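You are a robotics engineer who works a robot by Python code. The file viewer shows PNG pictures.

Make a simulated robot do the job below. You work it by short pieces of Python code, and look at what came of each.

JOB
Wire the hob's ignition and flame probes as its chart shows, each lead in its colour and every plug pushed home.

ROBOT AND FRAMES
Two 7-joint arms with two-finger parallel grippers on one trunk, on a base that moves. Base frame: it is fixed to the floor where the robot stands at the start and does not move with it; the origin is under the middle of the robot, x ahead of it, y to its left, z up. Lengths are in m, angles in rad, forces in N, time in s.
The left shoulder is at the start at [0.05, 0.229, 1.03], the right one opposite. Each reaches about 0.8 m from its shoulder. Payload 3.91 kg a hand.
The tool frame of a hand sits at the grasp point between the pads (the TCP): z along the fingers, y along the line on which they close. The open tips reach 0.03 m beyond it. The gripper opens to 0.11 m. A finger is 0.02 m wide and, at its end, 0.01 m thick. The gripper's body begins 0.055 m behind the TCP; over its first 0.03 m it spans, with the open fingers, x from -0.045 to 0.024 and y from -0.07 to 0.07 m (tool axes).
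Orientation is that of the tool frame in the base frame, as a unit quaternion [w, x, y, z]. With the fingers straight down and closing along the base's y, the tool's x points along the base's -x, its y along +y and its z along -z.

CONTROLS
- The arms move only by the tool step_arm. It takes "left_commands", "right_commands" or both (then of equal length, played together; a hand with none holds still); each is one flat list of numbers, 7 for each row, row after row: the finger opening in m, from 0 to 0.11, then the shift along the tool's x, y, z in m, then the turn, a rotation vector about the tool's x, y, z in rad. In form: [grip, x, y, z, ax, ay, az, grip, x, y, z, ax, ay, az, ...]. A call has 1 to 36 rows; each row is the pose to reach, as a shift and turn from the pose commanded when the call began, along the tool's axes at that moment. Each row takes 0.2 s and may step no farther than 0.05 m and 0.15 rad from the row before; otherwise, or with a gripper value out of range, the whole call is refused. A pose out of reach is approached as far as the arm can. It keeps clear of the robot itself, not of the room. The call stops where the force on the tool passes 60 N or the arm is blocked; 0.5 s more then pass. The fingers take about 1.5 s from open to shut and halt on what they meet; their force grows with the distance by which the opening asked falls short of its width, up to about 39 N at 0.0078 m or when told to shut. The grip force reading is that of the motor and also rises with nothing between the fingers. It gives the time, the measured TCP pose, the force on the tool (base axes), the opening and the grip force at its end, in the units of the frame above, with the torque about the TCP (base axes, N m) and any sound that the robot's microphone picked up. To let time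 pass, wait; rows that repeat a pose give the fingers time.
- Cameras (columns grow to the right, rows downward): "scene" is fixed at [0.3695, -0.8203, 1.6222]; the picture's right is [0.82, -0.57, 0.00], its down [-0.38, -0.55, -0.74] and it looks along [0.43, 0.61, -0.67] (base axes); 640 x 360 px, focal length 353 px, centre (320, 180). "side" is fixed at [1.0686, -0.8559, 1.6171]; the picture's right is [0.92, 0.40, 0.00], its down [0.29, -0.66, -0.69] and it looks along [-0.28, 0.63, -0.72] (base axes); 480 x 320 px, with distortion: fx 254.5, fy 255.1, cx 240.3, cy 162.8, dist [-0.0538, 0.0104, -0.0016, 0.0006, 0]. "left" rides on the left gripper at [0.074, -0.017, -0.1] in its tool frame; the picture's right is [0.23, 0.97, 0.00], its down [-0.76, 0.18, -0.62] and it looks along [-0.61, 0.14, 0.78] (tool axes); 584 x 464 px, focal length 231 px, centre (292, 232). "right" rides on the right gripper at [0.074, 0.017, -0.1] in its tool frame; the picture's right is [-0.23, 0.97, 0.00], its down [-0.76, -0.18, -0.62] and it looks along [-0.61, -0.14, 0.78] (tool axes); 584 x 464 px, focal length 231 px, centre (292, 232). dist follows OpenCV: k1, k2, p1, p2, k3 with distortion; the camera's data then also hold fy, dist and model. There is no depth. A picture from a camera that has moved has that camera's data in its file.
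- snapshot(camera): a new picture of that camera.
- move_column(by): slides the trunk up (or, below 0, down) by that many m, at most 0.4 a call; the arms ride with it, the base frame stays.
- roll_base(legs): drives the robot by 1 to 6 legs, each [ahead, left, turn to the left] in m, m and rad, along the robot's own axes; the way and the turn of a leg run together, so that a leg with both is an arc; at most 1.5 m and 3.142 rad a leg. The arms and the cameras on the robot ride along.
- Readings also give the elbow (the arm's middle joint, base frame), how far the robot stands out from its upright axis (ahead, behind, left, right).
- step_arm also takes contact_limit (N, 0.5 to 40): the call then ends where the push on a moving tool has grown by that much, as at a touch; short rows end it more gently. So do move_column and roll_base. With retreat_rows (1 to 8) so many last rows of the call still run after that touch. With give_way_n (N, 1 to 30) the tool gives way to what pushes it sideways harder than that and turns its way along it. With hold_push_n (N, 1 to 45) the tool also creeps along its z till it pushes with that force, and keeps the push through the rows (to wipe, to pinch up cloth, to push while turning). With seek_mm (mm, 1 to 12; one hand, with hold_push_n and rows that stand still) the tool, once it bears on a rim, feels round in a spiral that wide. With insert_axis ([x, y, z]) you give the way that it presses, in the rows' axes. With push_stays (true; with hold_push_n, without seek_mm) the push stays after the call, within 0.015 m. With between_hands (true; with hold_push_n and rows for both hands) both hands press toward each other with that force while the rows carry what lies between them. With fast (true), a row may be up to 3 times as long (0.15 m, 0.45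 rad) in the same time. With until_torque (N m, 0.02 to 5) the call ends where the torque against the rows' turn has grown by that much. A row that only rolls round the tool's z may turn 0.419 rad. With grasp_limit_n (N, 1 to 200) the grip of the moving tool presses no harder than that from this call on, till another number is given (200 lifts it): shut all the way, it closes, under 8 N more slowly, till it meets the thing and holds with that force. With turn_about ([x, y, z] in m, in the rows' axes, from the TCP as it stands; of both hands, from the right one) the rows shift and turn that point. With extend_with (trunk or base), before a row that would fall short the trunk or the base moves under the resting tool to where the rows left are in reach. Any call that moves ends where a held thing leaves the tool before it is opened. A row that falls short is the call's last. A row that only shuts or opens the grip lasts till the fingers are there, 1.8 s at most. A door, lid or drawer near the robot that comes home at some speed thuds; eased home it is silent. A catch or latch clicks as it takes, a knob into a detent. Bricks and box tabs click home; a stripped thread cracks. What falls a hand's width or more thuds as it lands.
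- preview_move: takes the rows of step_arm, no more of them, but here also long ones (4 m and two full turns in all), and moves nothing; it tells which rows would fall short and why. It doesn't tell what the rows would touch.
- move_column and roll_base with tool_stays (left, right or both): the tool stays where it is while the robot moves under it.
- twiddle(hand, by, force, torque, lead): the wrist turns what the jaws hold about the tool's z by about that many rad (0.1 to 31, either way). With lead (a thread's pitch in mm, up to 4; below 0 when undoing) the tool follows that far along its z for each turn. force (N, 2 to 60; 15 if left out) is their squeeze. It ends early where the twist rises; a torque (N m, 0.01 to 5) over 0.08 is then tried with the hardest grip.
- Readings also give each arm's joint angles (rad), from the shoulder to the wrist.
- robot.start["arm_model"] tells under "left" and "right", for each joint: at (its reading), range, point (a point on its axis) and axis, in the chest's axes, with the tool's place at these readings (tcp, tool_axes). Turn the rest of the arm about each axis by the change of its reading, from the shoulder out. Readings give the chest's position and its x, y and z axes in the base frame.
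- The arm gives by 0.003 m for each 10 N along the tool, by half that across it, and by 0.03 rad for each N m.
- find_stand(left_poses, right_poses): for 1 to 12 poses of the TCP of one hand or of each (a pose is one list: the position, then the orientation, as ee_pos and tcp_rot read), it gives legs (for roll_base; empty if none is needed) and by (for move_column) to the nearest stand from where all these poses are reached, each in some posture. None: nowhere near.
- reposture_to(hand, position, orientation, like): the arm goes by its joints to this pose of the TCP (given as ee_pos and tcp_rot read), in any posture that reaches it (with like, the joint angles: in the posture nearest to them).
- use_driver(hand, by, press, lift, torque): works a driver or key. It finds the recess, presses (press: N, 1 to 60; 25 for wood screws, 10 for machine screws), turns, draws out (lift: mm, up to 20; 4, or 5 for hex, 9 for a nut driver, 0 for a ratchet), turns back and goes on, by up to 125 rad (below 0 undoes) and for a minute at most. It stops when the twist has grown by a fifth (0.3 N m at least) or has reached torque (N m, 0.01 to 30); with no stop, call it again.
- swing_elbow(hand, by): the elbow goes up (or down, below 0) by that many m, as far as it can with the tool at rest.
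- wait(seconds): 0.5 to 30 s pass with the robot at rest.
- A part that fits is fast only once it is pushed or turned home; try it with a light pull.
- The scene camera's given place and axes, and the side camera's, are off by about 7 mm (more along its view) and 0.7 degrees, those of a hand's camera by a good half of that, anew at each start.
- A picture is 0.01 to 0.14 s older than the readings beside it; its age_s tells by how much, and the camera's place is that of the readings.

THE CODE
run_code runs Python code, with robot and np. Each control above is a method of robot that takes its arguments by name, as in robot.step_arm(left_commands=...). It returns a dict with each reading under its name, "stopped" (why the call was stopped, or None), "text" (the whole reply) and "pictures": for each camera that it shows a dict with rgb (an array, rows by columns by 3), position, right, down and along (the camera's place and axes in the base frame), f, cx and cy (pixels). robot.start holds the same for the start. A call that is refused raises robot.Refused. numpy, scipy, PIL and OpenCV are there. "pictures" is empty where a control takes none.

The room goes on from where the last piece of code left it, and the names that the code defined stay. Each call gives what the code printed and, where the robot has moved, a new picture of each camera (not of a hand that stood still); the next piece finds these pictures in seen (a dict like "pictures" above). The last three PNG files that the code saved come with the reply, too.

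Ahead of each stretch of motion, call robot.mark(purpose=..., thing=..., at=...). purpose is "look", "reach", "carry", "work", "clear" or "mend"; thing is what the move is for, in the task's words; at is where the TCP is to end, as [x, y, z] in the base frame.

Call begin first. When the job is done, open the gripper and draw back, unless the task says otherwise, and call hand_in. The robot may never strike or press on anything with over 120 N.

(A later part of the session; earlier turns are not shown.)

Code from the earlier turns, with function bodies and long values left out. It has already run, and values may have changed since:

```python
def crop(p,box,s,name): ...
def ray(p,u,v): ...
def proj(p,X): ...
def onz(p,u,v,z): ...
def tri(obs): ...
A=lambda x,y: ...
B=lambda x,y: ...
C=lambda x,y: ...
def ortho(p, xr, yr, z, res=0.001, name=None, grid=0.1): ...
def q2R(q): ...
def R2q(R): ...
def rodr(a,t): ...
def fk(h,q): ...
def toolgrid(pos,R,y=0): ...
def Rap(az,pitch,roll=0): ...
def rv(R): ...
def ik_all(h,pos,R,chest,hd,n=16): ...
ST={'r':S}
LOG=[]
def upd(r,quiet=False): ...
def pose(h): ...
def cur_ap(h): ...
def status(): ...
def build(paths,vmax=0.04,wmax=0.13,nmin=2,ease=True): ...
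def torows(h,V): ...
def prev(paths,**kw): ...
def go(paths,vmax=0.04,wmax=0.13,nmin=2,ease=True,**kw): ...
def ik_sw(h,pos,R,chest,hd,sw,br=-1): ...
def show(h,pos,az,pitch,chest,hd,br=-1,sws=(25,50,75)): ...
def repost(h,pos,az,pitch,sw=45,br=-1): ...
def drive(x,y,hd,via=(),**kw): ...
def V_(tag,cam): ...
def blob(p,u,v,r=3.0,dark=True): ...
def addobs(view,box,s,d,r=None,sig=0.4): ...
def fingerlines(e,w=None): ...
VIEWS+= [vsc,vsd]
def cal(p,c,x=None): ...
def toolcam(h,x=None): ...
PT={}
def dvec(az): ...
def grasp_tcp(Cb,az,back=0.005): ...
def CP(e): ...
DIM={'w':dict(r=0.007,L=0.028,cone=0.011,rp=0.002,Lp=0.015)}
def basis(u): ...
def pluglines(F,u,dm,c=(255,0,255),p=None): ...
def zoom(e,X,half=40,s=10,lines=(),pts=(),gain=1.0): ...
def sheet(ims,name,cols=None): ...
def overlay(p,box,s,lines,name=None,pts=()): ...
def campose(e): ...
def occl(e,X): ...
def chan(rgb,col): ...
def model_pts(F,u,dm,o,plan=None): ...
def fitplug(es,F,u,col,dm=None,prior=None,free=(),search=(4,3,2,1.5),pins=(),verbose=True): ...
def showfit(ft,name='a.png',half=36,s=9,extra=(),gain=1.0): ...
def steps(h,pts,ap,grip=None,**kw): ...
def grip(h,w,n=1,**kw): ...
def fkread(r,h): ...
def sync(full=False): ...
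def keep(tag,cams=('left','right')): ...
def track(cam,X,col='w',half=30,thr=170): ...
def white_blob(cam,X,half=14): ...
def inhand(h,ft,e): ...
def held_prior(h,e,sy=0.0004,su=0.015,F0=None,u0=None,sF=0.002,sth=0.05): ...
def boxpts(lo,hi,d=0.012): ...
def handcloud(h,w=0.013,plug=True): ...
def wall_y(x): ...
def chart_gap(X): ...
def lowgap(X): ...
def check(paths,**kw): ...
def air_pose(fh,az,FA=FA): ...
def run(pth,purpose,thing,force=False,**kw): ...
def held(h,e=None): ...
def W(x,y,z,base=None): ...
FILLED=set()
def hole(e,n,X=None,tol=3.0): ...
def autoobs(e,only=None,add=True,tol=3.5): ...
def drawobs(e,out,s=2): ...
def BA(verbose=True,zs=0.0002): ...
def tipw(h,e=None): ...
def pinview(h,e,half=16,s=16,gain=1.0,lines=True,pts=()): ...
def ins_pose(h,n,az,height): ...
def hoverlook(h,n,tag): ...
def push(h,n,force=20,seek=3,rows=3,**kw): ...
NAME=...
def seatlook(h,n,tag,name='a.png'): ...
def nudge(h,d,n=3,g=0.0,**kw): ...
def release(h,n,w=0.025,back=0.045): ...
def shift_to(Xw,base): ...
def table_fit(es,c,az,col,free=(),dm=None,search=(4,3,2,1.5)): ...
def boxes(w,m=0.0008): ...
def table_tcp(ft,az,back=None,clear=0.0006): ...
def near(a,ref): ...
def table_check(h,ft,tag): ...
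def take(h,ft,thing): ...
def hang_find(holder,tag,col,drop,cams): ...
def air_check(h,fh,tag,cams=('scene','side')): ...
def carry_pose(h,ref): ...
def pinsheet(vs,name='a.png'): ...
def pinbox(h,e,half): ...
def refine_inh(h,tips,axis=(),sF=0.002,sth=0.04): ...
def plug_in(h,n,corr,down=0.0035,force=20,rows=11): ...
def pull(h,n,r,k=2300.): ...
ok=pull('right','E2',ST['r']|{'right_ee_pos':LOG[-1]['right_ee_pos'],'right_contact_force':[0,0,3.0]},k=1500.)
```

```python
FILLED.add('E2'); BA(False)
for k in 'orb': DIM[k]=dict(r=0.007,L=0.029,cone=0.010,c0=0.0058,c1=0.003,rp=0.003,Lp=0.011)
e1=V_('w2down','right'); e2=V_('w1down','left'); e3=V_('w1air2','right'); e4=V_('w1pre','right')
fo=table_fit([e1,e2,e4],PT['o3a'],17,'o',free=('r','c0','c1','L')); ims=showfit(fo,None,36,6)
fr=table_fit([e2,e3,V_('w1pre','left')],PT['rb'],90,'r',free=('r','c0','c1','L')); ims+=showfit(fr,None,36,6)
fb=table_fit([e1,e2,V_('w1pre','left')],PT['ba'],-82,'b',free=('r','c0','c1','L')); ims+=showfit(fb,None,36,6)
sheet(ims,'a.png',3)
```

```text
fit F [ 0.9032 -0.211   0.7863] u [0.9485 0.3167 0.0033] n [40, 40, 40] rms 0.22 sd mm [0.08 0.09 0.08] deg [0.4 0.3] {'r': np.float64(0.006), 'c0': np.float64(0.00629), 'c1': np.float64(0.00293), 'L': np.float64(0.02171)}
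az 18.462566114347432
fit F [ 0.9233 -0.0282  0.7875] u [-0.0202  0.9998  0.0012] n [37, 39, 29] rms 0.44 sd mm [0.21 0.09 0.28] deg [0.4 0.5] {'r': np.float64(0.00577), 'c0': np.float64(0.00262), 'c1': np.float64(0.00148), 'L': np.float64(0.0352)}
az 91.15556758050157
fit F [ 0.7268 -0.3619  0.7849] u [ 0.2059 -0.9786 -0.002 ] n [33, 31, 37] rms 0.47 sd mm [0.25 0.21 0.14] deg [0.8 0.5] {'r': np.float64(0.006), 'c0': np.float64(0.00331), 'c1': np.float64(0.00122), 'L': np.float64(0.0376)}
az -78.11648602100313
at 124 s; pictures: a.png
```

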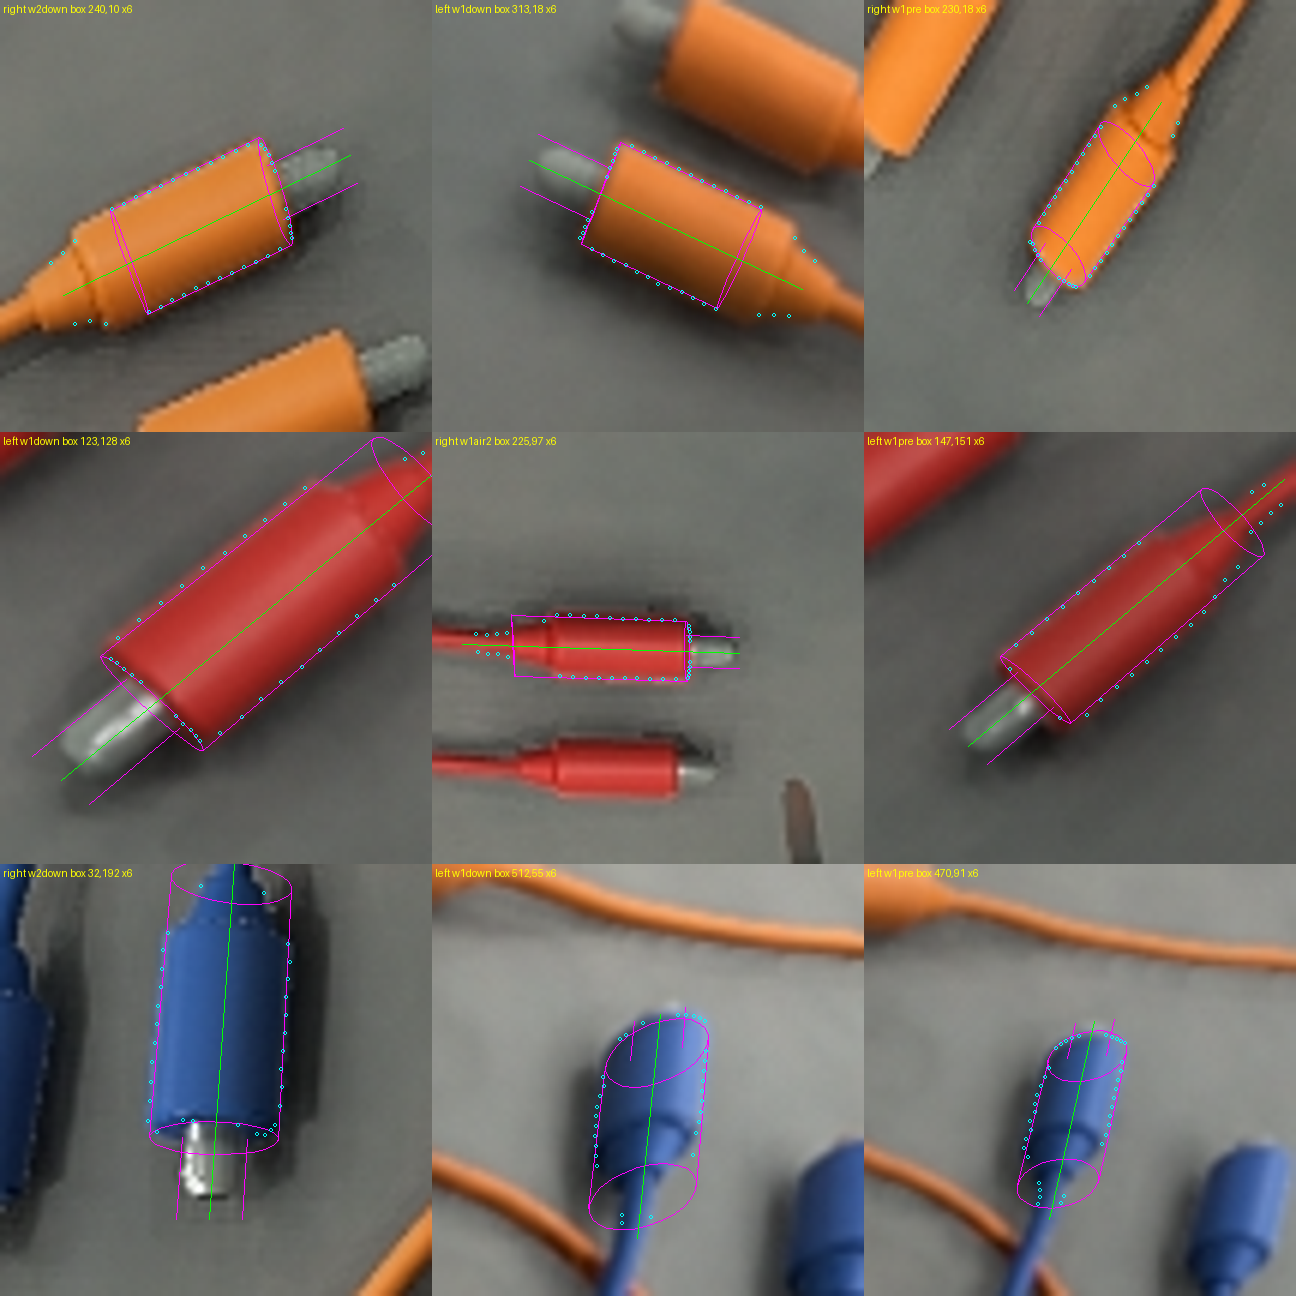

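```python
for k in 'orb': DIM[k]=dict(r=0.0061,L=0.027,cone=0.010,c0=0.0050,c1=0.0025,rp=0.0027,Lp=0.010)
fo=table_fit([V_('stand0','left'),e3,V_('w1hang3','right')],PT['o1b'],-7,'o'); showfit(fo,'b.png',30,7)
az=fo['az']; tgt=table_tcp(fo,az); print(tgt)
p,R=pose('right'); b=p-0.045*R[:,2]; aR=cur_ap('right')
pth={'right':[(b,aR,0.025),([0.93,0.19,1.0],(-100,92),0.027),(tgt+[0,0,0.05],(az,35),0.027)]}
check(pth); prev({'right':pth['right']+[(tgt,(az,35),0.027)]})
show('right',list(tgt),az,35,ST['r']['chest position'],15.5)
```

```text
fit F [0.8677 0.0459 0.7868] u [ 0.9748 -0.223  -0.0032] n [40, 42, 42] rms 0.29 sd mm [0.12 0.15 0.14] deg [0.3 0.4] {}
az -12.884928114566666
[0.8338 0.0536 0.8063]
min hand-hand 0.106 (row 0) wall 0.167 chart 0.112 low -0.005 | plug span max 0.470 end 0.470
27 rows: every row is in reach
right [np.float64(0.8338325621544026), np.float64(0.05360271764504741), np.float64(0.8063)] -12.884928114566666 35 L=0.329 sw 25 err 0.000 [-0.04  0.4  -0.54  2.13 -0.53 -1.45 -2.04] [ 0.51 -0.15  0.84]
right [np.float64(0.8338325621544026), np.float64(0.05360271764504741), np.float64(0.8063)] -12.884928114566666 35 L=0.329 sw 50 err 0.000 [ 0.26  0.68 -0.92  2.13 -0.35 -1.61 -1.69] [ 0.59 -0.2   0.9 ]
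right [np.float64(0.8338325621544026), np.float64(0.05360271764504741), np.float64(0.8063)] -12.884928114566666 35 L=0.329 sw 75 err 0.000 [ 0.74  0.82 -1.47  2.13 -0.11 -1.7  -1.31] [ 0.68 -0.21  0.97]
at 124 s; pictures: scene, side, b.png
```

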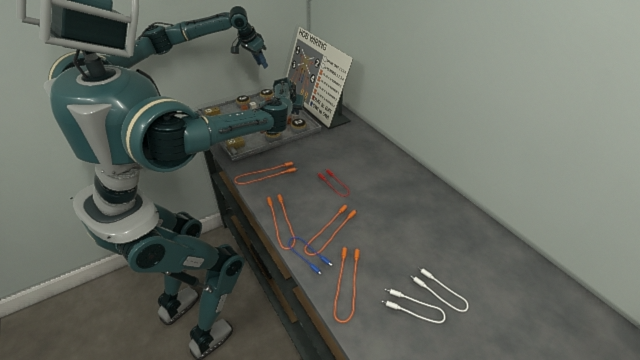

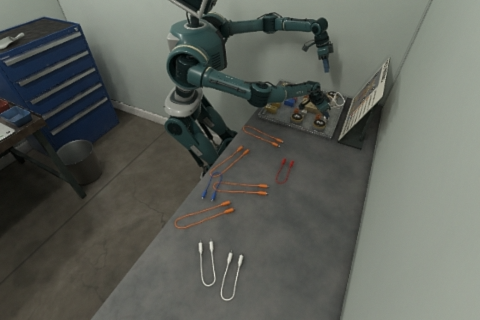

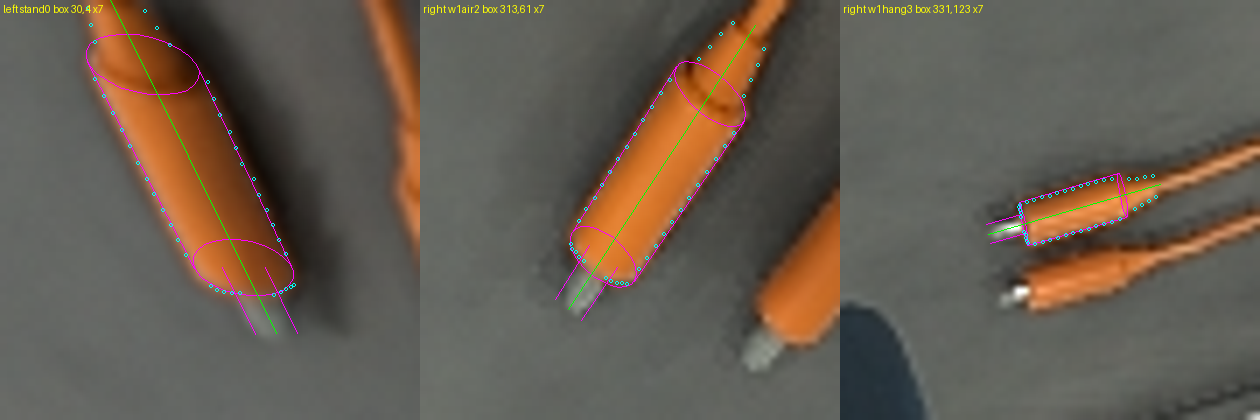

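```python
b=release('right','E2'); aR=cur_ap('right'); tgt=table_tcp(fo,az,back=0.0185,clear=0.0008)
r=run({'right':[(b,aR,0.025),([0.93,0.19,1.0],(-100,92),0.027),(tgt+[0,0,0.04],(az,35),0.027),(tgt+[0,0,0.008],(az,35),0.027),(tgt,(az,35),0.027)]},'reach','the first orange lead')
if r: v,f2=table_check('right',fo,'o1down')
```

```text
opened 0.0255 [0.8, 0.1, 0.5]
min hand-hand 0.106 (row 0) wall 0.167 chart 0.109 low -0.000 | plug span max 0.494 end 0.494
27 rows: every row is in reach
left [0.9655 0.4488 1.04  ] ap [187.  111.9  -0. ] w 0.0297 gf 0.0 F [0.2, -0.7, 0.0] q [ 1.66  0.31 -1.42  1.02  1.34 -1.44  0.57] elb [0.621 0.55  1.16 ]
right [0.8339 0.0546 0.8054] ap [-12.9  35.1  -0. ] w 0.0267 gf 0.1 F [-1.5, -0.4, 1.4] q [ 1.4   0.67 -2.22  2.13  0.24 -1.67 -0.8 ] elb [ 0.757 -0.151  1.075]
t 130.7 base [0.366, 0.1687, 0.27] chest [0.3625, 0.1646, 1.1295] out [0.679, 0.295, 0.372, 0.481]
fit F [0.868  0.0454 0.7862] u [ 0.973  -0.2309  0.0015] n [42] rms 0.15 sd mm [0.27 0.09 0.41] deg [0.3 0.6] {}
az -13.347413073693707
right in hand F [ 4.7913  0.7717 40.5821] u [0.5768 0.0058 0.8169] theta 35.2 tip [10.5592  0.8298 48.7509]
s 36.0 t -19.4 corner z 0.7802291592729481
at 131 s; pictures: scene, right, side, a.png
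```

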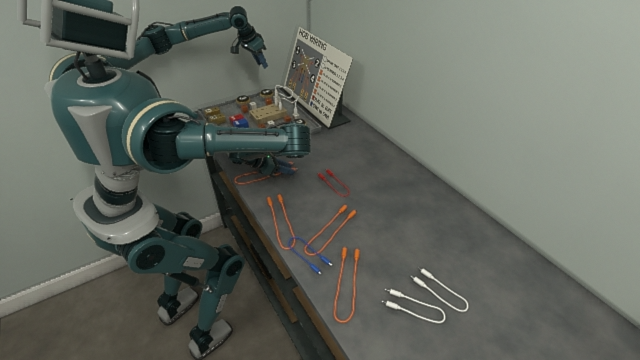

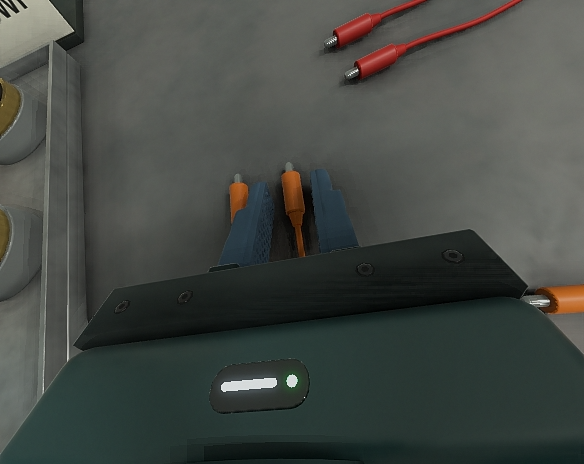

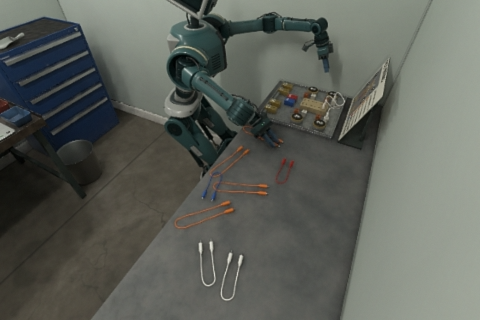

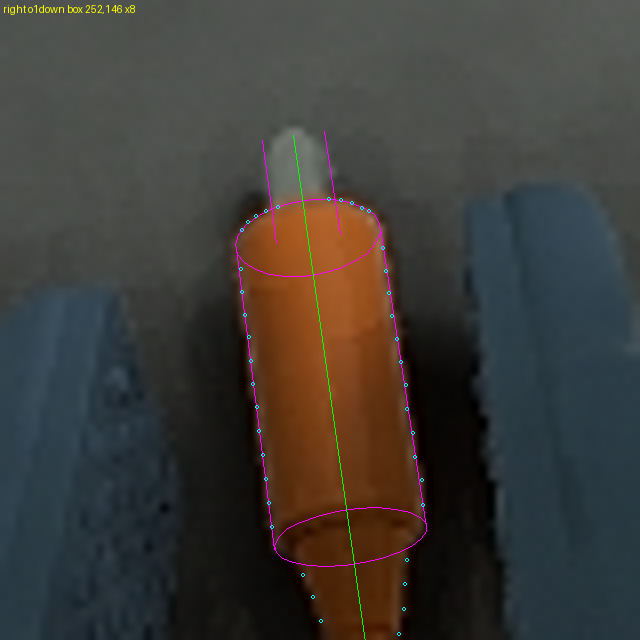

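```python
take('right',f2,'the first orange lead'); p0=pose('right')[0]
r=run({'right':[(p0+[0,0,0.05],(az,35),0),([0.855,0.06,1.1],(-5,20),0),([0.88,0.065,1.33],(0,2),0)]},'carry','the first orange lead',vmax=0.032)
if r:
    upd(robot.wait(seconds=3.0)); v,fh=hang_find('right','o1hang','o',0.44,('scene','side'))
```

```text
grip 0.0106 38.7 [0.0, 0.0, 0.1] INH (array([0.0048, 0.    , 0.0406]), array([0.5768, 0.    , 0.8169]))
min hand-hand 0.268 (row 12) wall 0.167 chart 0.243 low 0.009 | plug span max 0.488 end 0.485
19 rows: every row is in reach
left [0.9656 0.4487 1.0398] ap [187.  111.9  -0. ] w 0.0297 gf 0.1 F [-0.6, -0.1, -0.8] q [ 1.65  0.31 -1.42  1.02  1.34 -1.44  0.57] elb [0.621 0.55  1.16 ]
right [0.8807 0.0638 1.3297] ap [ 0.3  1.8 -0.2] w 0.0106 gf 38.5 F [-0.4, -0.5, -0.5] q [ 2.37  0.92 -1.68  2.18  0.74 -1.56 -1.73] elb [ 0.672 -0.229  1.277]
t 135.6 base [0.366, 0.1687, 0.27] chest [0.3616, 0.1663, 1.1324] out [0.679, 0.295, 0.372, 0.523]
coarse [0.8751 0.0826 0.9115] rel [0.045 0.018 0.022] 118.25213623046875
fit F [0.8748 0.0798 0.8984] u [ 0.0888  0.0295 -0.9956] n [42, 42] rms 0.29 sd mm [0.6  1.22 0.78] deg [3.9 1.9] {}
at 139 s; pictures: scene, right, side, a.png
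```

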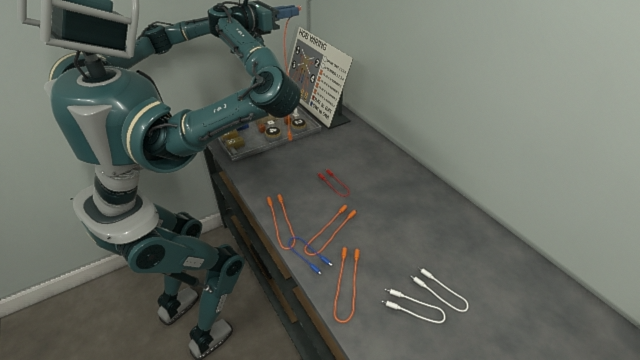

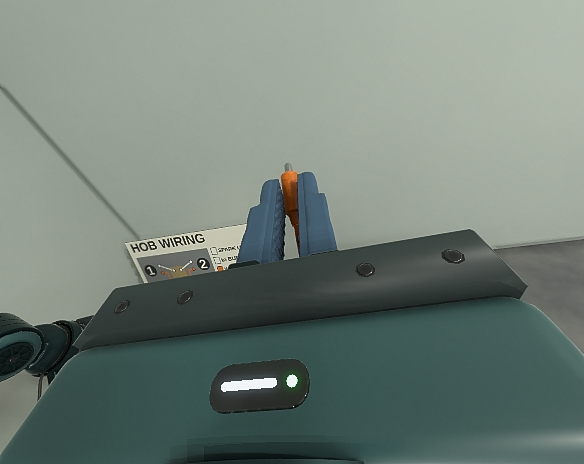

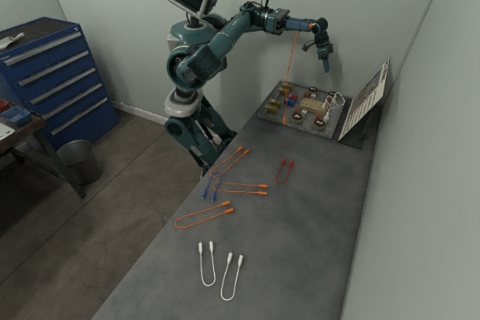

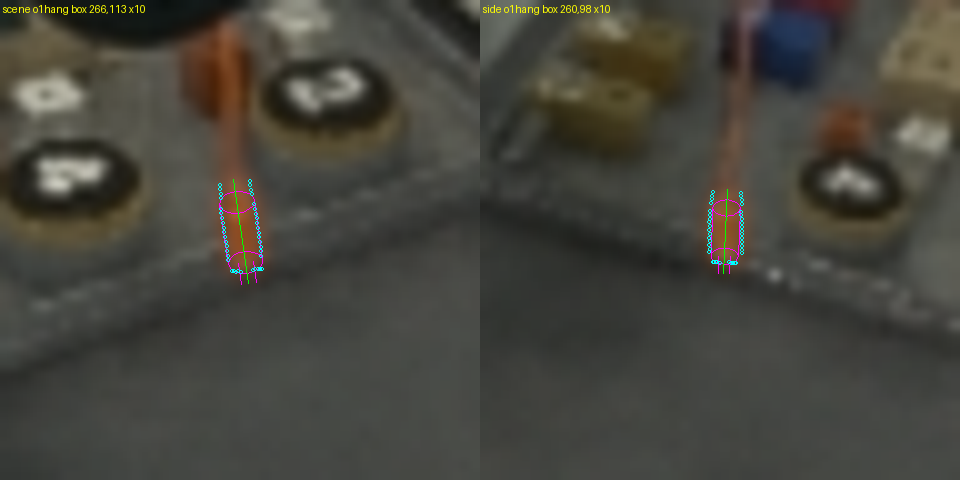

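```python
azL=172; tg,pt=air_pose(fh,azL); print(tg,pt)
r=run({'left':[([0.85,0.24,1.0],(178,122),0.032),(tg+0.05*dvec(azL)+[0,0,0.004],(azL,pt),0.034)]},'reach',"the first orange lead's other plug",vmax=0.035)
def refit_hang(h,fh,tag,cams=('scene','side'),old=None):
    v=keep(tag,('left','right','scene','side')); es=[v[h]]+([old[c] for c in cams] if old else [v[c] for c in cams])
    f=fitplug([v[h]],fh['F'],fh['u'],fh['col'],search=(8,6,4,2),prior=lambda F,u:np.r_[(F-fh['F'])/0.003,(u-fh['u'])/0.08],verbose=False)
    f=fitplug(es,f['F'],f['u'],fh['col'],search=(3,2,1.5),prior=lambda F,u:u[:2]/0.15); showfit(f,'a.png',30,8); print('moved',np.round((f['F']-fh['F'])*1000,1)); return v,f
if r: v0=v; v,fh2=refit_hang('left',fh,'o1near')
```

```text
[0.8576 0.0822 0.9318] 129.81212551599512
min hand-hand 0.121 (row 9) wall 0.176 chart 0.249 low 0.123 | plug span max 0.476 end 0.379
14 rows: every row is in reach
left [0.8071 0.0885 0.9353] ap [171.8 129.8   0.2] w 0.0338 gf 0.1 F [0.6, -0.6, -0.8] q [ 1.51 -0.18 -1.67  1.62  0.81 -1.4   1.5 ] elb [0.662 0.401 1.107]
right [0.8806 0.0641 1.3294] ap [ 0.4  1.9 -0.2] w 0.0106 gf 39.0 F [-0.3, 0.0, -0.3] q [ 2.37  0.91 -1.67  2.17  0.74 -1.56 -1.74] elb [ 0.671 -0.228  1.273]
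t 143.9 base [0.366, 0.1687, 0.27] chest [0.3621, 0.1648, 1.1282] out [0.507, 0.295, 0.295, 0.523]
fit F [0.8644 0.0702 0.897 ] u [ 0.0485  0.0116 -0.9988] n [39, 42, 42] rms 0.31 sd mm [0.42 0.13 0.14] deg [0.4 1.4] {}
moved [-10.4  -9.6  -1.4]
at 144 s; pictures: scene, left, side, a.png
```

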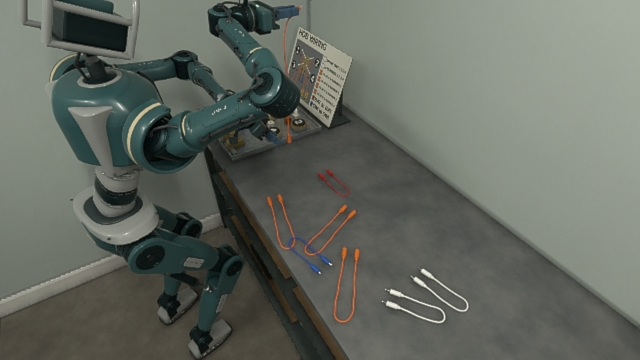

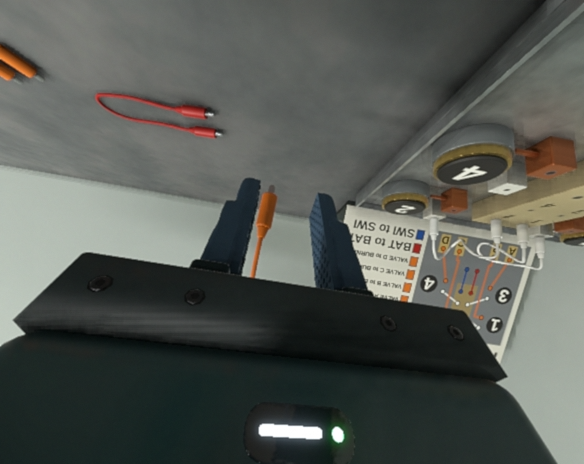

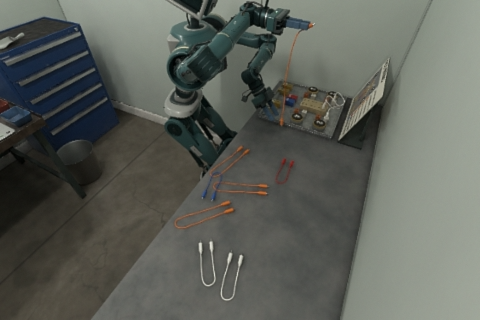

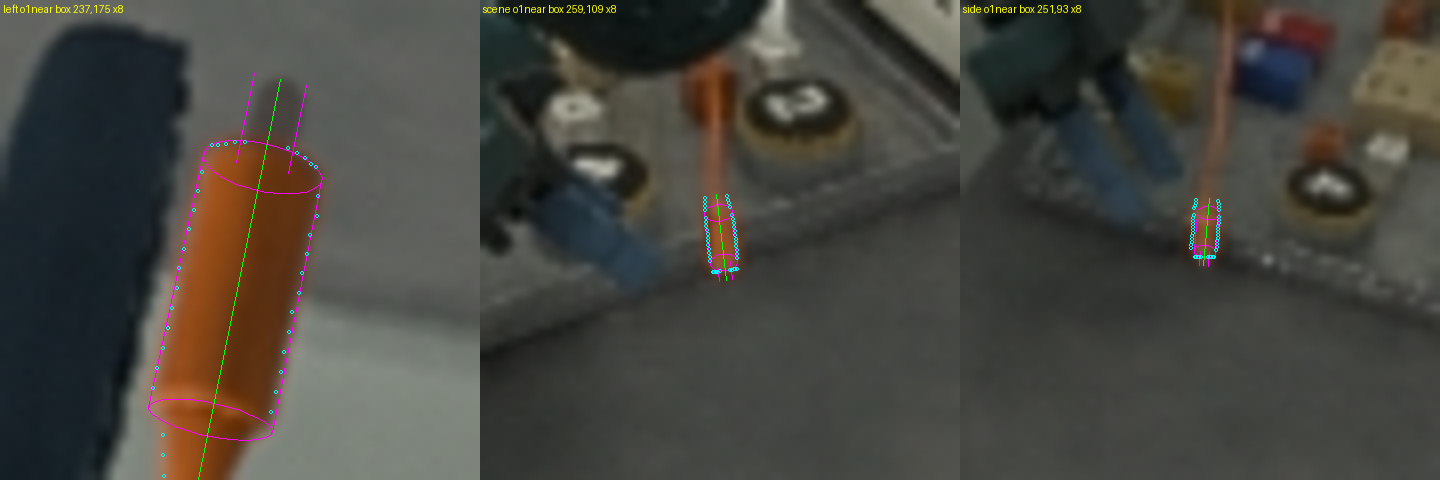

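```python
def settle(h,f,tag,n=8,dt=0.65,tol=0.0012):
    hist=[f['F']]
    for i in range(n):
        upd(robot.wait(seconds=dt)); v=keep(tag,('left','right','scene','side')); del VIEWS[-4:]
        g=fitplug([v[h]],f['F'],f['u'],f['col'],search=(10,8,5,3),prior=lambda F,u:np.r_[(F-f['F'])/0.004,(u-f['u'])/0.08],verbose=False)
        f=fitplug([v[c] for c in (h,'scene','side')],g['F'],g['u'],f['col'],search=(3,2,1.5),prior=lambda F,u:u[:2]/0.15,verbose=False)
        d=np.linalg.norm(f['F']-hist[-1]); hist.append(f['F']); print(ST['r']['time'],f['F'],f['u'],'step %.1f'%(d*1000))
        if d<tol: break
    showfit(f,'a.png',30,8); return v,f
v,fh3=settle('left',fh2,'o1near2')
```

```text
144.6 [0.8643 0.0701 0.8968] [ 0.0593  0.0172 -0.9981] step 0.3
at 145 s; pictures: scene, side, a.png
```

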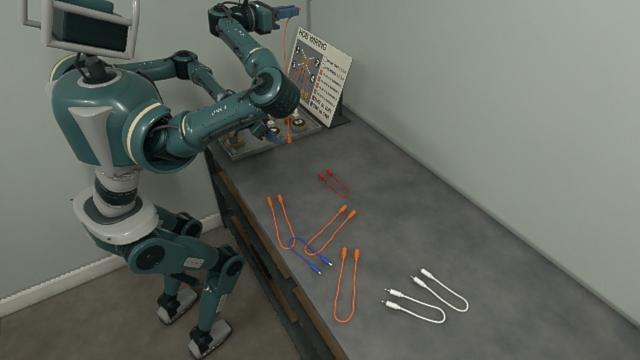

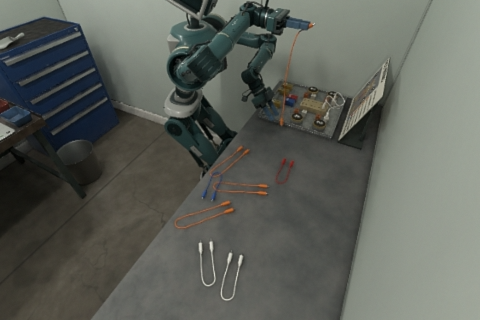

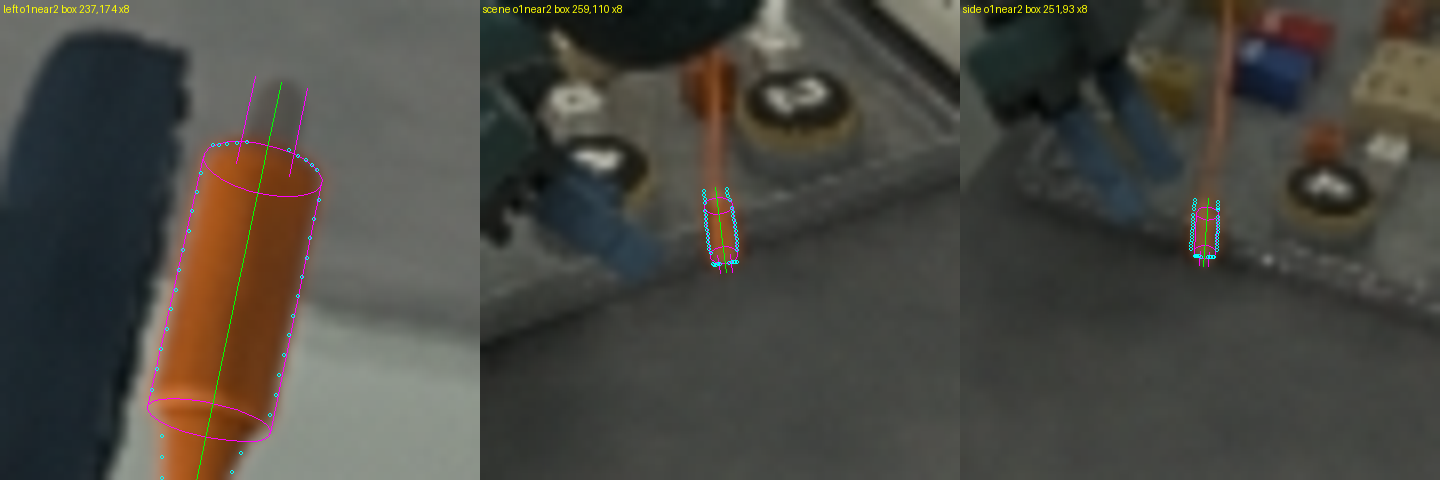

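```python
FA=np.array([0.0084,0,0.0374])
tg,pt=air_pose(fh3,azL,FA)
r=run({'left':[(tg+0.02*dvec(azL),(azL,pt),0.033),(tg,(azL,pt),0.032)]},'reach',"the first orange lead's other plug",vmax=0.02)
def air_fit(h,f,tag,cams=('scene','side')):
    v=keep(tag,('left','right','scene','side'))
    g=fitplug([v[h]],f['F'],f['u'],f['col'],search=(6,4,3,2),prior=lambda F,u:np.r_[(F-f['F'])/0.0012,(u-f['u'])/0.03]); inhand(h,g,v[h]); print('moved',np.round((g['F']-f['F'])*1000,1))
    sheet(showfit(g,None,42,7)+[zoom(v[c],g['F']-0.008*g['u'],21,14,pluglines(g['F'],g['u'],g['dm'],p=CP(v[c]))) for c in cams],'a.png'); return v,g
if r: v,fa=air_fit('left',fh3,'o1air')
```

```text
min hand-hand 0.139 (row 1) wall 0.525 chart 9.000 low 0.120 | plug span max 0.381 end 0.379
5 rows: every row is in reach
left [0.8473 0.0724 0.9305] ap [172.3 128.1  -0.1] w 0.0322 gf 0.0 F [0.5, -0.4, 1.0] q [ 1.48 -0.26 -1.66  1.39  0.84 -1.32  1.37] elb [0.659 0.378 1.105]
right [0.8807 0.0637 1.3292] ap [ 0.3  1.8 -0.2] w 0.0106 gf 39.2 F [-0.2, 0.1, -0.2] q [ 2.36  0.92 -1.68  2.18  0.73 -1.56 -1.72] elb [ 0.675 -0.232  1.28 ]
t 145.8 base [0.366, 0.1687, 0.27] chest [0.3626, 0.1657, 1.1341] out [0.507, 0.295, 0.295, 0.524]
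fit F [0.872  0.0698 0.8931] u [ 0.0515  0.0343 -0.9981] n [42] rms 0.39 sd mm [1.2  0.1  0.57] deg [0.3 1.7] {}
left in hand F [ 3.751   0.1276 44.8435] u [0.58   0.0395 0.8137] theta 35.5 tip [ 9.5509  0.5222 52.9802]
moved [ 7.7 -0.3 -3.7]
at 146 s; pictures: scene, left, side, a.png
```

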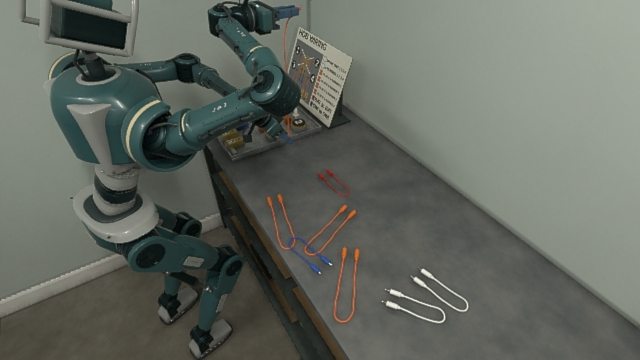

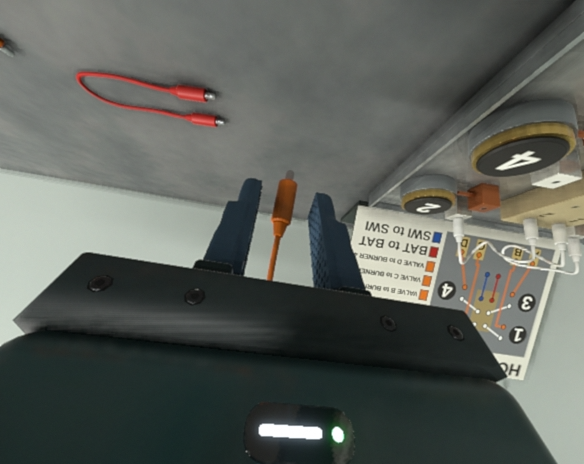

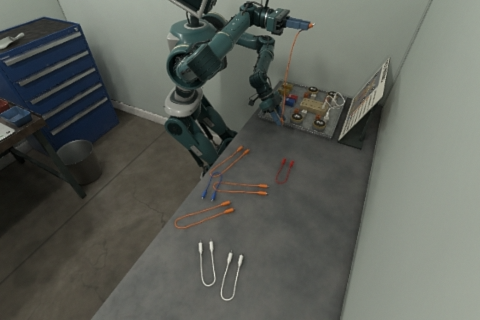

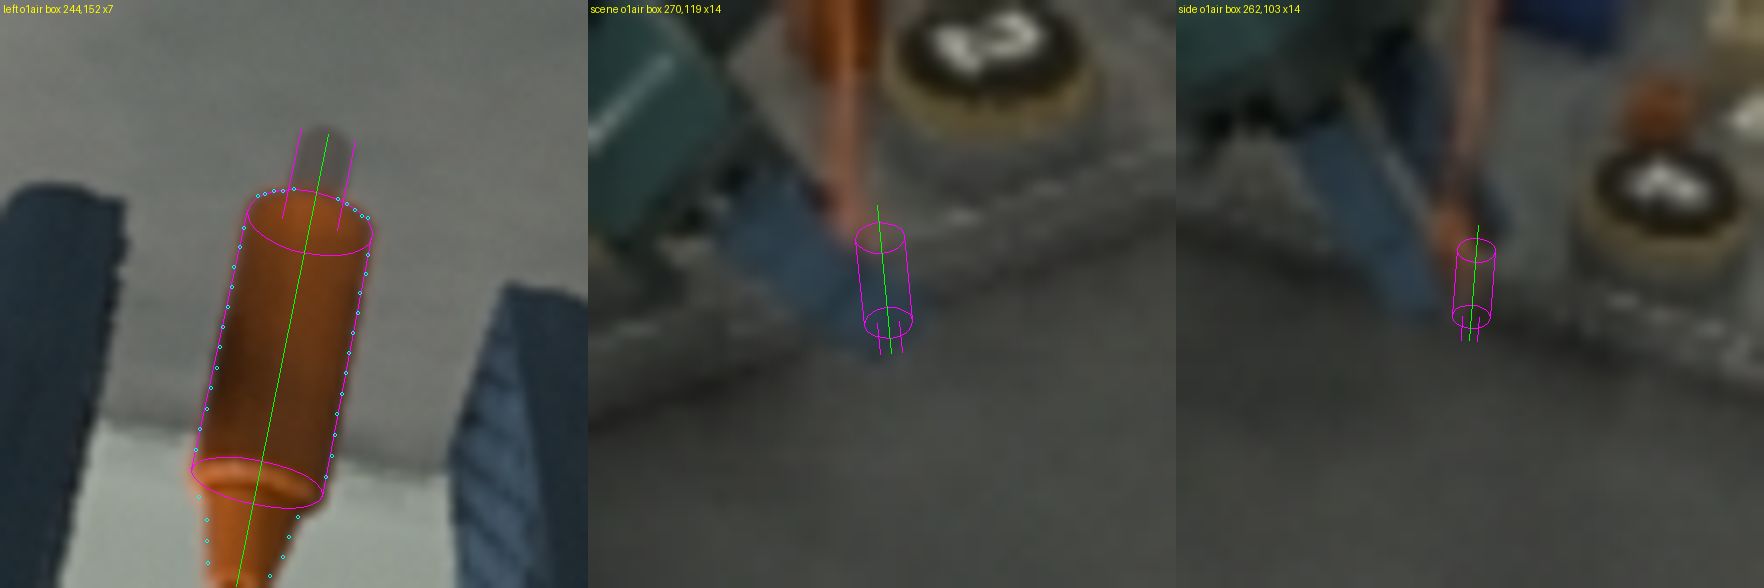

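```python
def air_fit(h,f,tag,cams=('scene','side')):
    v=keep(tag,('left','right','scene','side')); d=f['F']-CP(v[h])['position']; d[2]=0; d/=np.linalg.norm(d)
    g=fitplug([v[h]],f['F'],f['u'],f['col'],free=('r','c0','c1'),search=(6,4,3,2),prior=lambda F,u:np.r_[(F-f['F'])/0.002,(F-f['F'])@d/0.0001,(u-f['u'])/0.05,(u-f['u'])@d/0.003]); g['dm']=DIM[f['col']]
    inhand(h,g,v[h]); print('moved',np.round((g['F']-f['F'])*1000,1))
    sheet(showfit(g,None,42,7)+[zoom(v[c],g['F']-0.008*g['u'],21,14,pluglines(g['F'],g['u'],g['dm'],p=CP(v[c]))) for c in cams],'a.png'); return v,g
v,fa=air_fit('left',fh3,'o1air')
take('left',fa,"the first orange lead's other plug")
VA=keep('o1air2',('left','right','scene','side'))
pB,aB=ins_pose('right','B',-128,0.006); print(pB,aB)
pth={'right':[([0.86,0.0,1.22],(-50,50),0),([0.80,0.17,1.06],(-112,112),0),(pB+[-0.01,-0.03,0.07],(-126,aB[1]),0),(pB,aB,0)],
     'left':[([0.88,0.22,1.0],(185,126),0),([0.955,0.43,1.04],(198,125),0),([0.985,0.55,1.02],(203,125),0),([0.99,0.565,0.99],(205,125),0)]}
print(check(pth)[:,[0,4]].T); prev(pth)
```

```text
fit F [0.8643 0.0701 0.8968] u [ 0.06    0.035  -0.9976] n [42] rms 0.15 sd mm [0.1  0.08 0.1 ] deg [0.2 0.2] {'r': np.float64(0.00572), 'c0': np.float64(0.00438), 'c1': np.float64(0.00172)}
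left in hand F [ 7.4703 -0.5798 37.1624] u [0.5731 0.0413 0.8185] theta 35.0 tip [13.2012 -0.1671 45.3469]
moved [0. 0. 0.]
grip 0.0106 38.6 [0.7, 0.8, -0.1] INH (array([0.0075, 0.    , 0.0372]), array([0.5736, 0.    , 0.8192]))
[0.7595 0.479  0.8761] (-128, np.float64(125.22576219802956))
min hand-hand 0.087 (row 28) wall 0.061 chart 0.202 low 0.002 | plug span max 0.373 end 0.274
[[0.1406 0.1388 0.1308 0.1221 0.1154 0.1109 0.1063 0.1045 0.1054 0.1072 0.1118 0.117  0.1229 0.1278 0.1326 0.1368 0.1397 0.1432 0.1451 0.1483 0.1518
  0.1565 0.1486 0.1364 0.1232 0.1101 0.0973 0.0881 0.0868 0.0941 0.1023 0.1063 0.1083]
 [0.3728 0.3599 0.3438 0.3303 0.3193 0.3107 0.3043 0.3001 0.2978 0.2974 0.2984 0.2991 0.2993 0.2991 0.2987 0.2982 0.2977 0.2972 0.2969 0.2969 0.2973
  0.2985 0.2976 0.2912 0.2836 0.2767 0.2712 0.2677 0.2668 0.2692 0.2718 0.273  0.2738]]
33 rows: every row is in reach
at 147 s; pictures: scene, left, side, a.png
```

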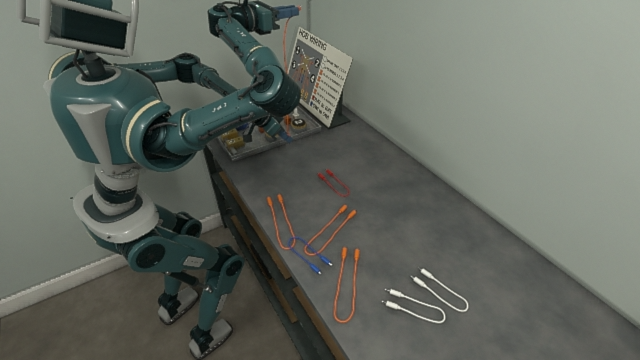

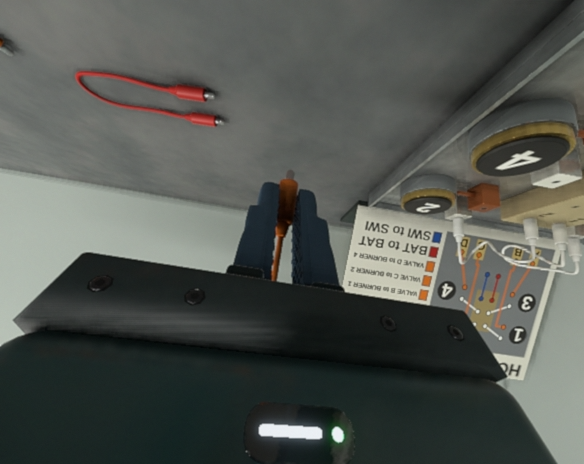

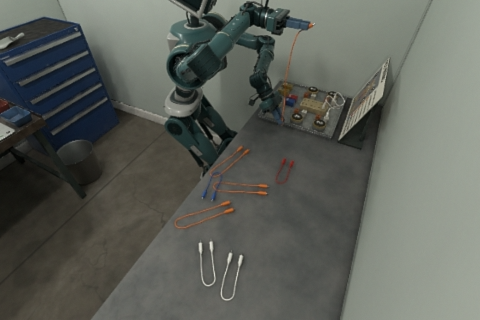

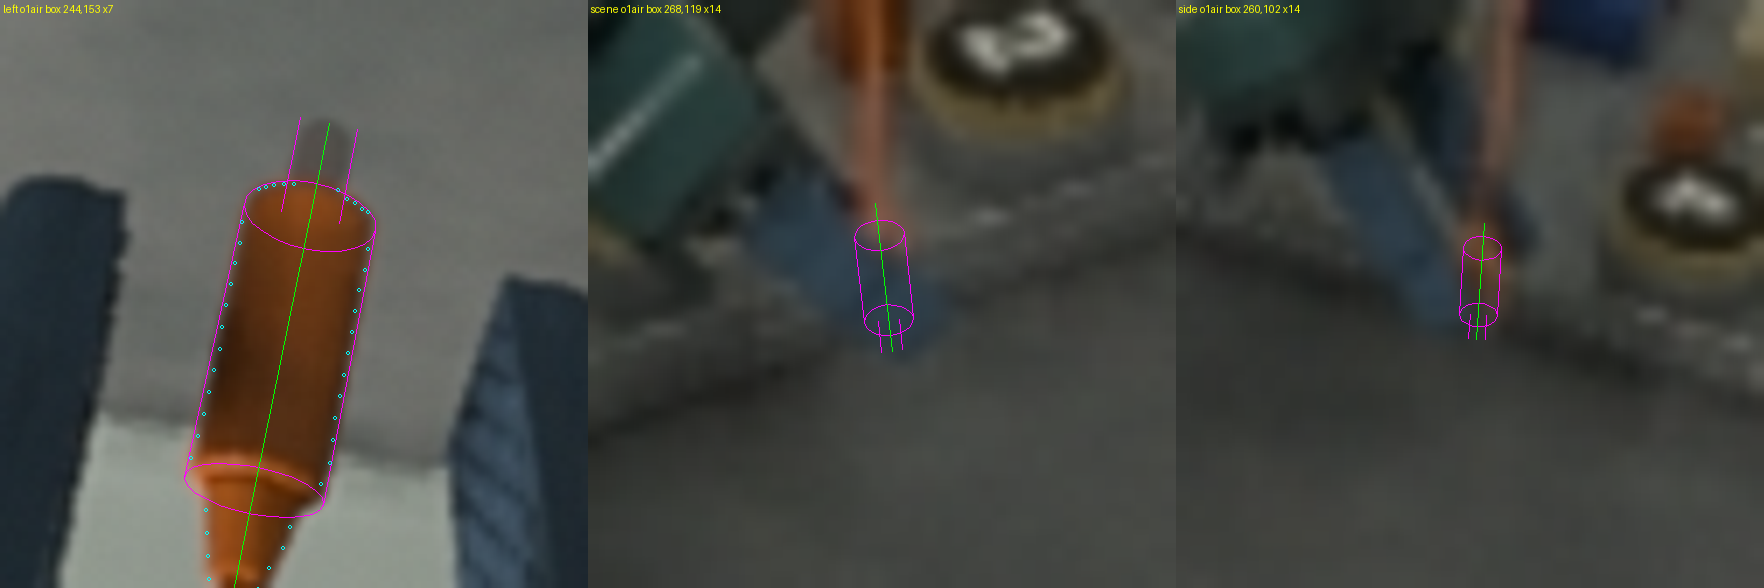

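```python
pth={'right':[([0.86,0.0,1.22],(-50,50),0),([0.80,0.17,1.06],(-112,112),0),(pB+[-0.01,-0.03,0.07],(-126,aB[1]),0),(pB,aB,0)],
     'left':[([0.88,0.22,1.0],(182,126),0),([0.965,0.43,1.04],(188,125),0),([1.0,0.545,1.02],(190,125),0),([1.005,0.56,0.99],(190,125),0)]}
r=run(pth,'carry','the first orange lead to valve B')
if r: v=hoverlook('right','B','Bhover'); pinsheet([v],'b.png')
```

```text
min hand-hand 0.098 (row 28) wall 0.057 chart 0.188 low 0.002 | plug span max 0.373 end 0.286
33 rows: every row is in reach
left [1.0037 0.5588 0.9913] ap [189.7 125.2  -0.3] w 0.0109 gf 39.1 F [-1.3, -0.4, -0.2] q [ 1.55  0.44 -1.47  0.92  1.24 -1.07  0.45] elb [0.599 0.584 1.13 ]
right [0.7601 0.48   0.8783] ap [-128.3  125.3   -0.3] w 0.0106 gf 38.7 F [-0.3, 0.2, -0.3] q [ 1.69 -0.24 -2.02  1.37  1.14 -0.82  1.27] elb [0.733 0.124 1.159]
t 153.8 base [0.366, 0.1687, 0.27] chest [0.3605, 0.1653, 1.1309] out [0.749, 0.295, 0.406, 0.295]
right Bhover {'E3': ([-0.8, 1.0], 109), 'T3': ([-0.3, 1.1], 48), 'S3': ([-0.2, 0.9], 95), 'S4': ([0.0, 1.1], 69), 'SB': ([-0.2, 0.9], 107), 'SS': ([-0.2, 0.7], 110), 'BAT': ([-0.5, 0.7], 72), 'SWI': ([-0.4, 0.6], 72), 'A': ([-0.7, 0.9], 59), 'B': ([-0.6, 0.6], 61)}
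   right tip minus hole (mm) [0.09 0.39 8.83]
left Bhover {}
  model: tip minus hole [-0.51  0.99  8.83] axis [-0.0031  0.0055 -1.    ]
at 154 s; pictures: scene, right, left, side, a.png, b.png
```

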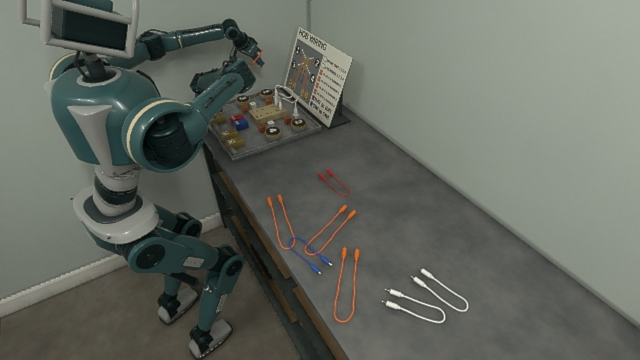

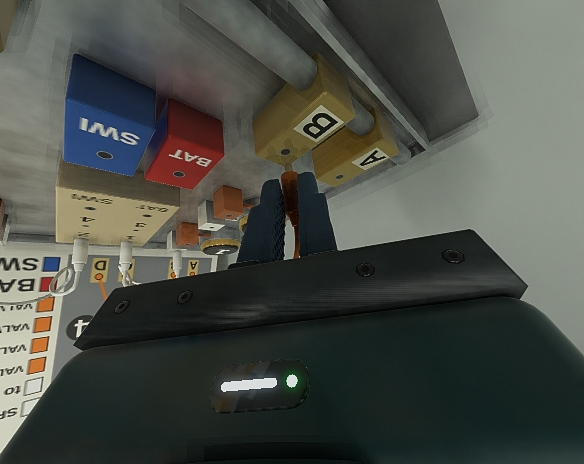

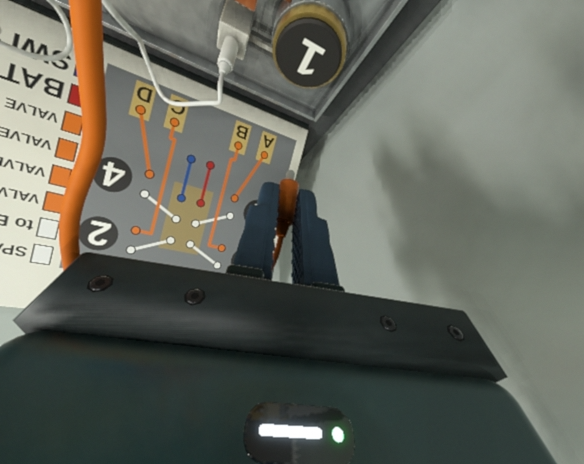

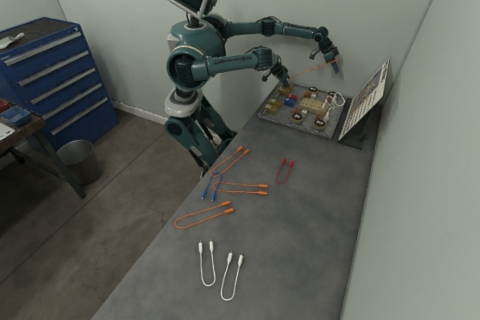

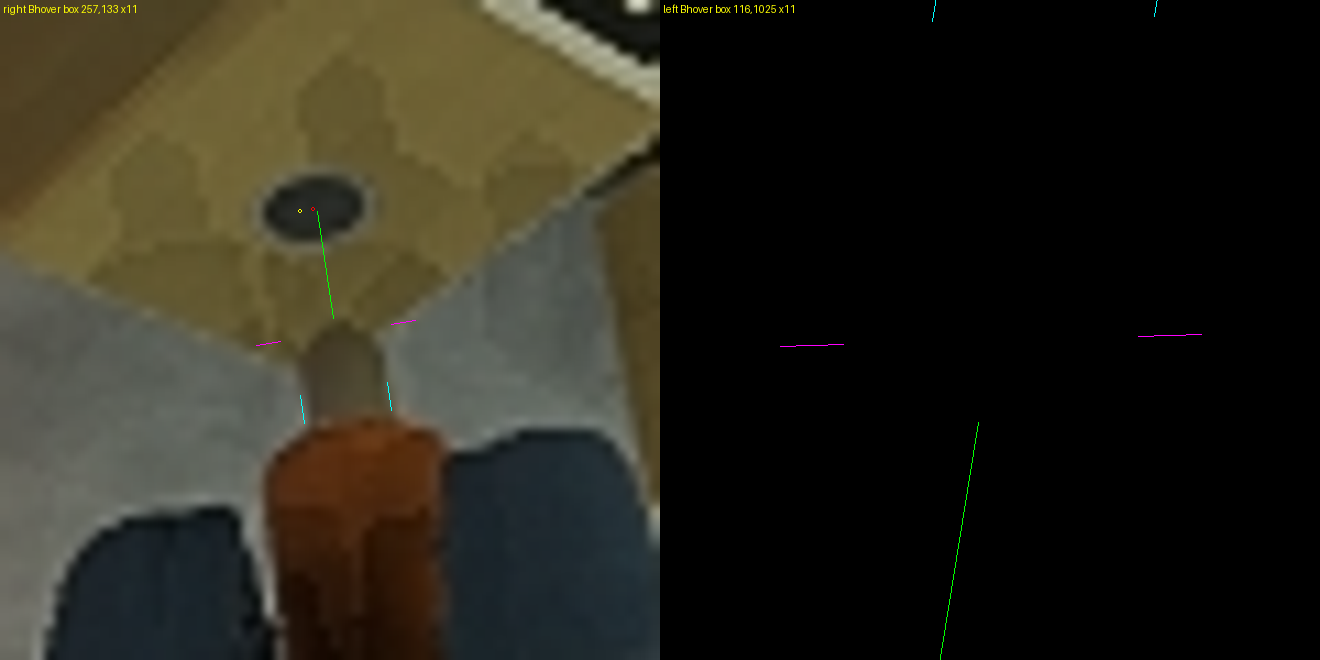

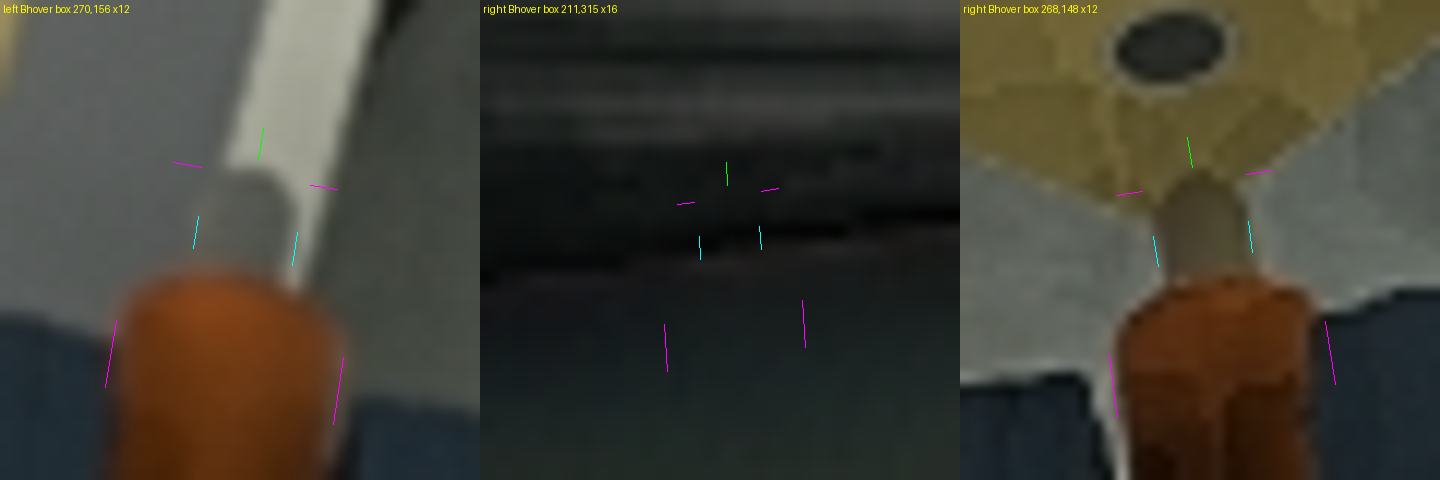

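```python
for k in 'orb': DIM[k]['Lp']=0.0105
vv=keep('Bhover',('scene','side'))
crop(vv['side']['p'],(255,20,375,130),8,'a.png'); crop(vv['scene']['p'],(190,25,320,145),7,'b.png')
```

```text
at 155 s; pictures: a.png, b.png
```

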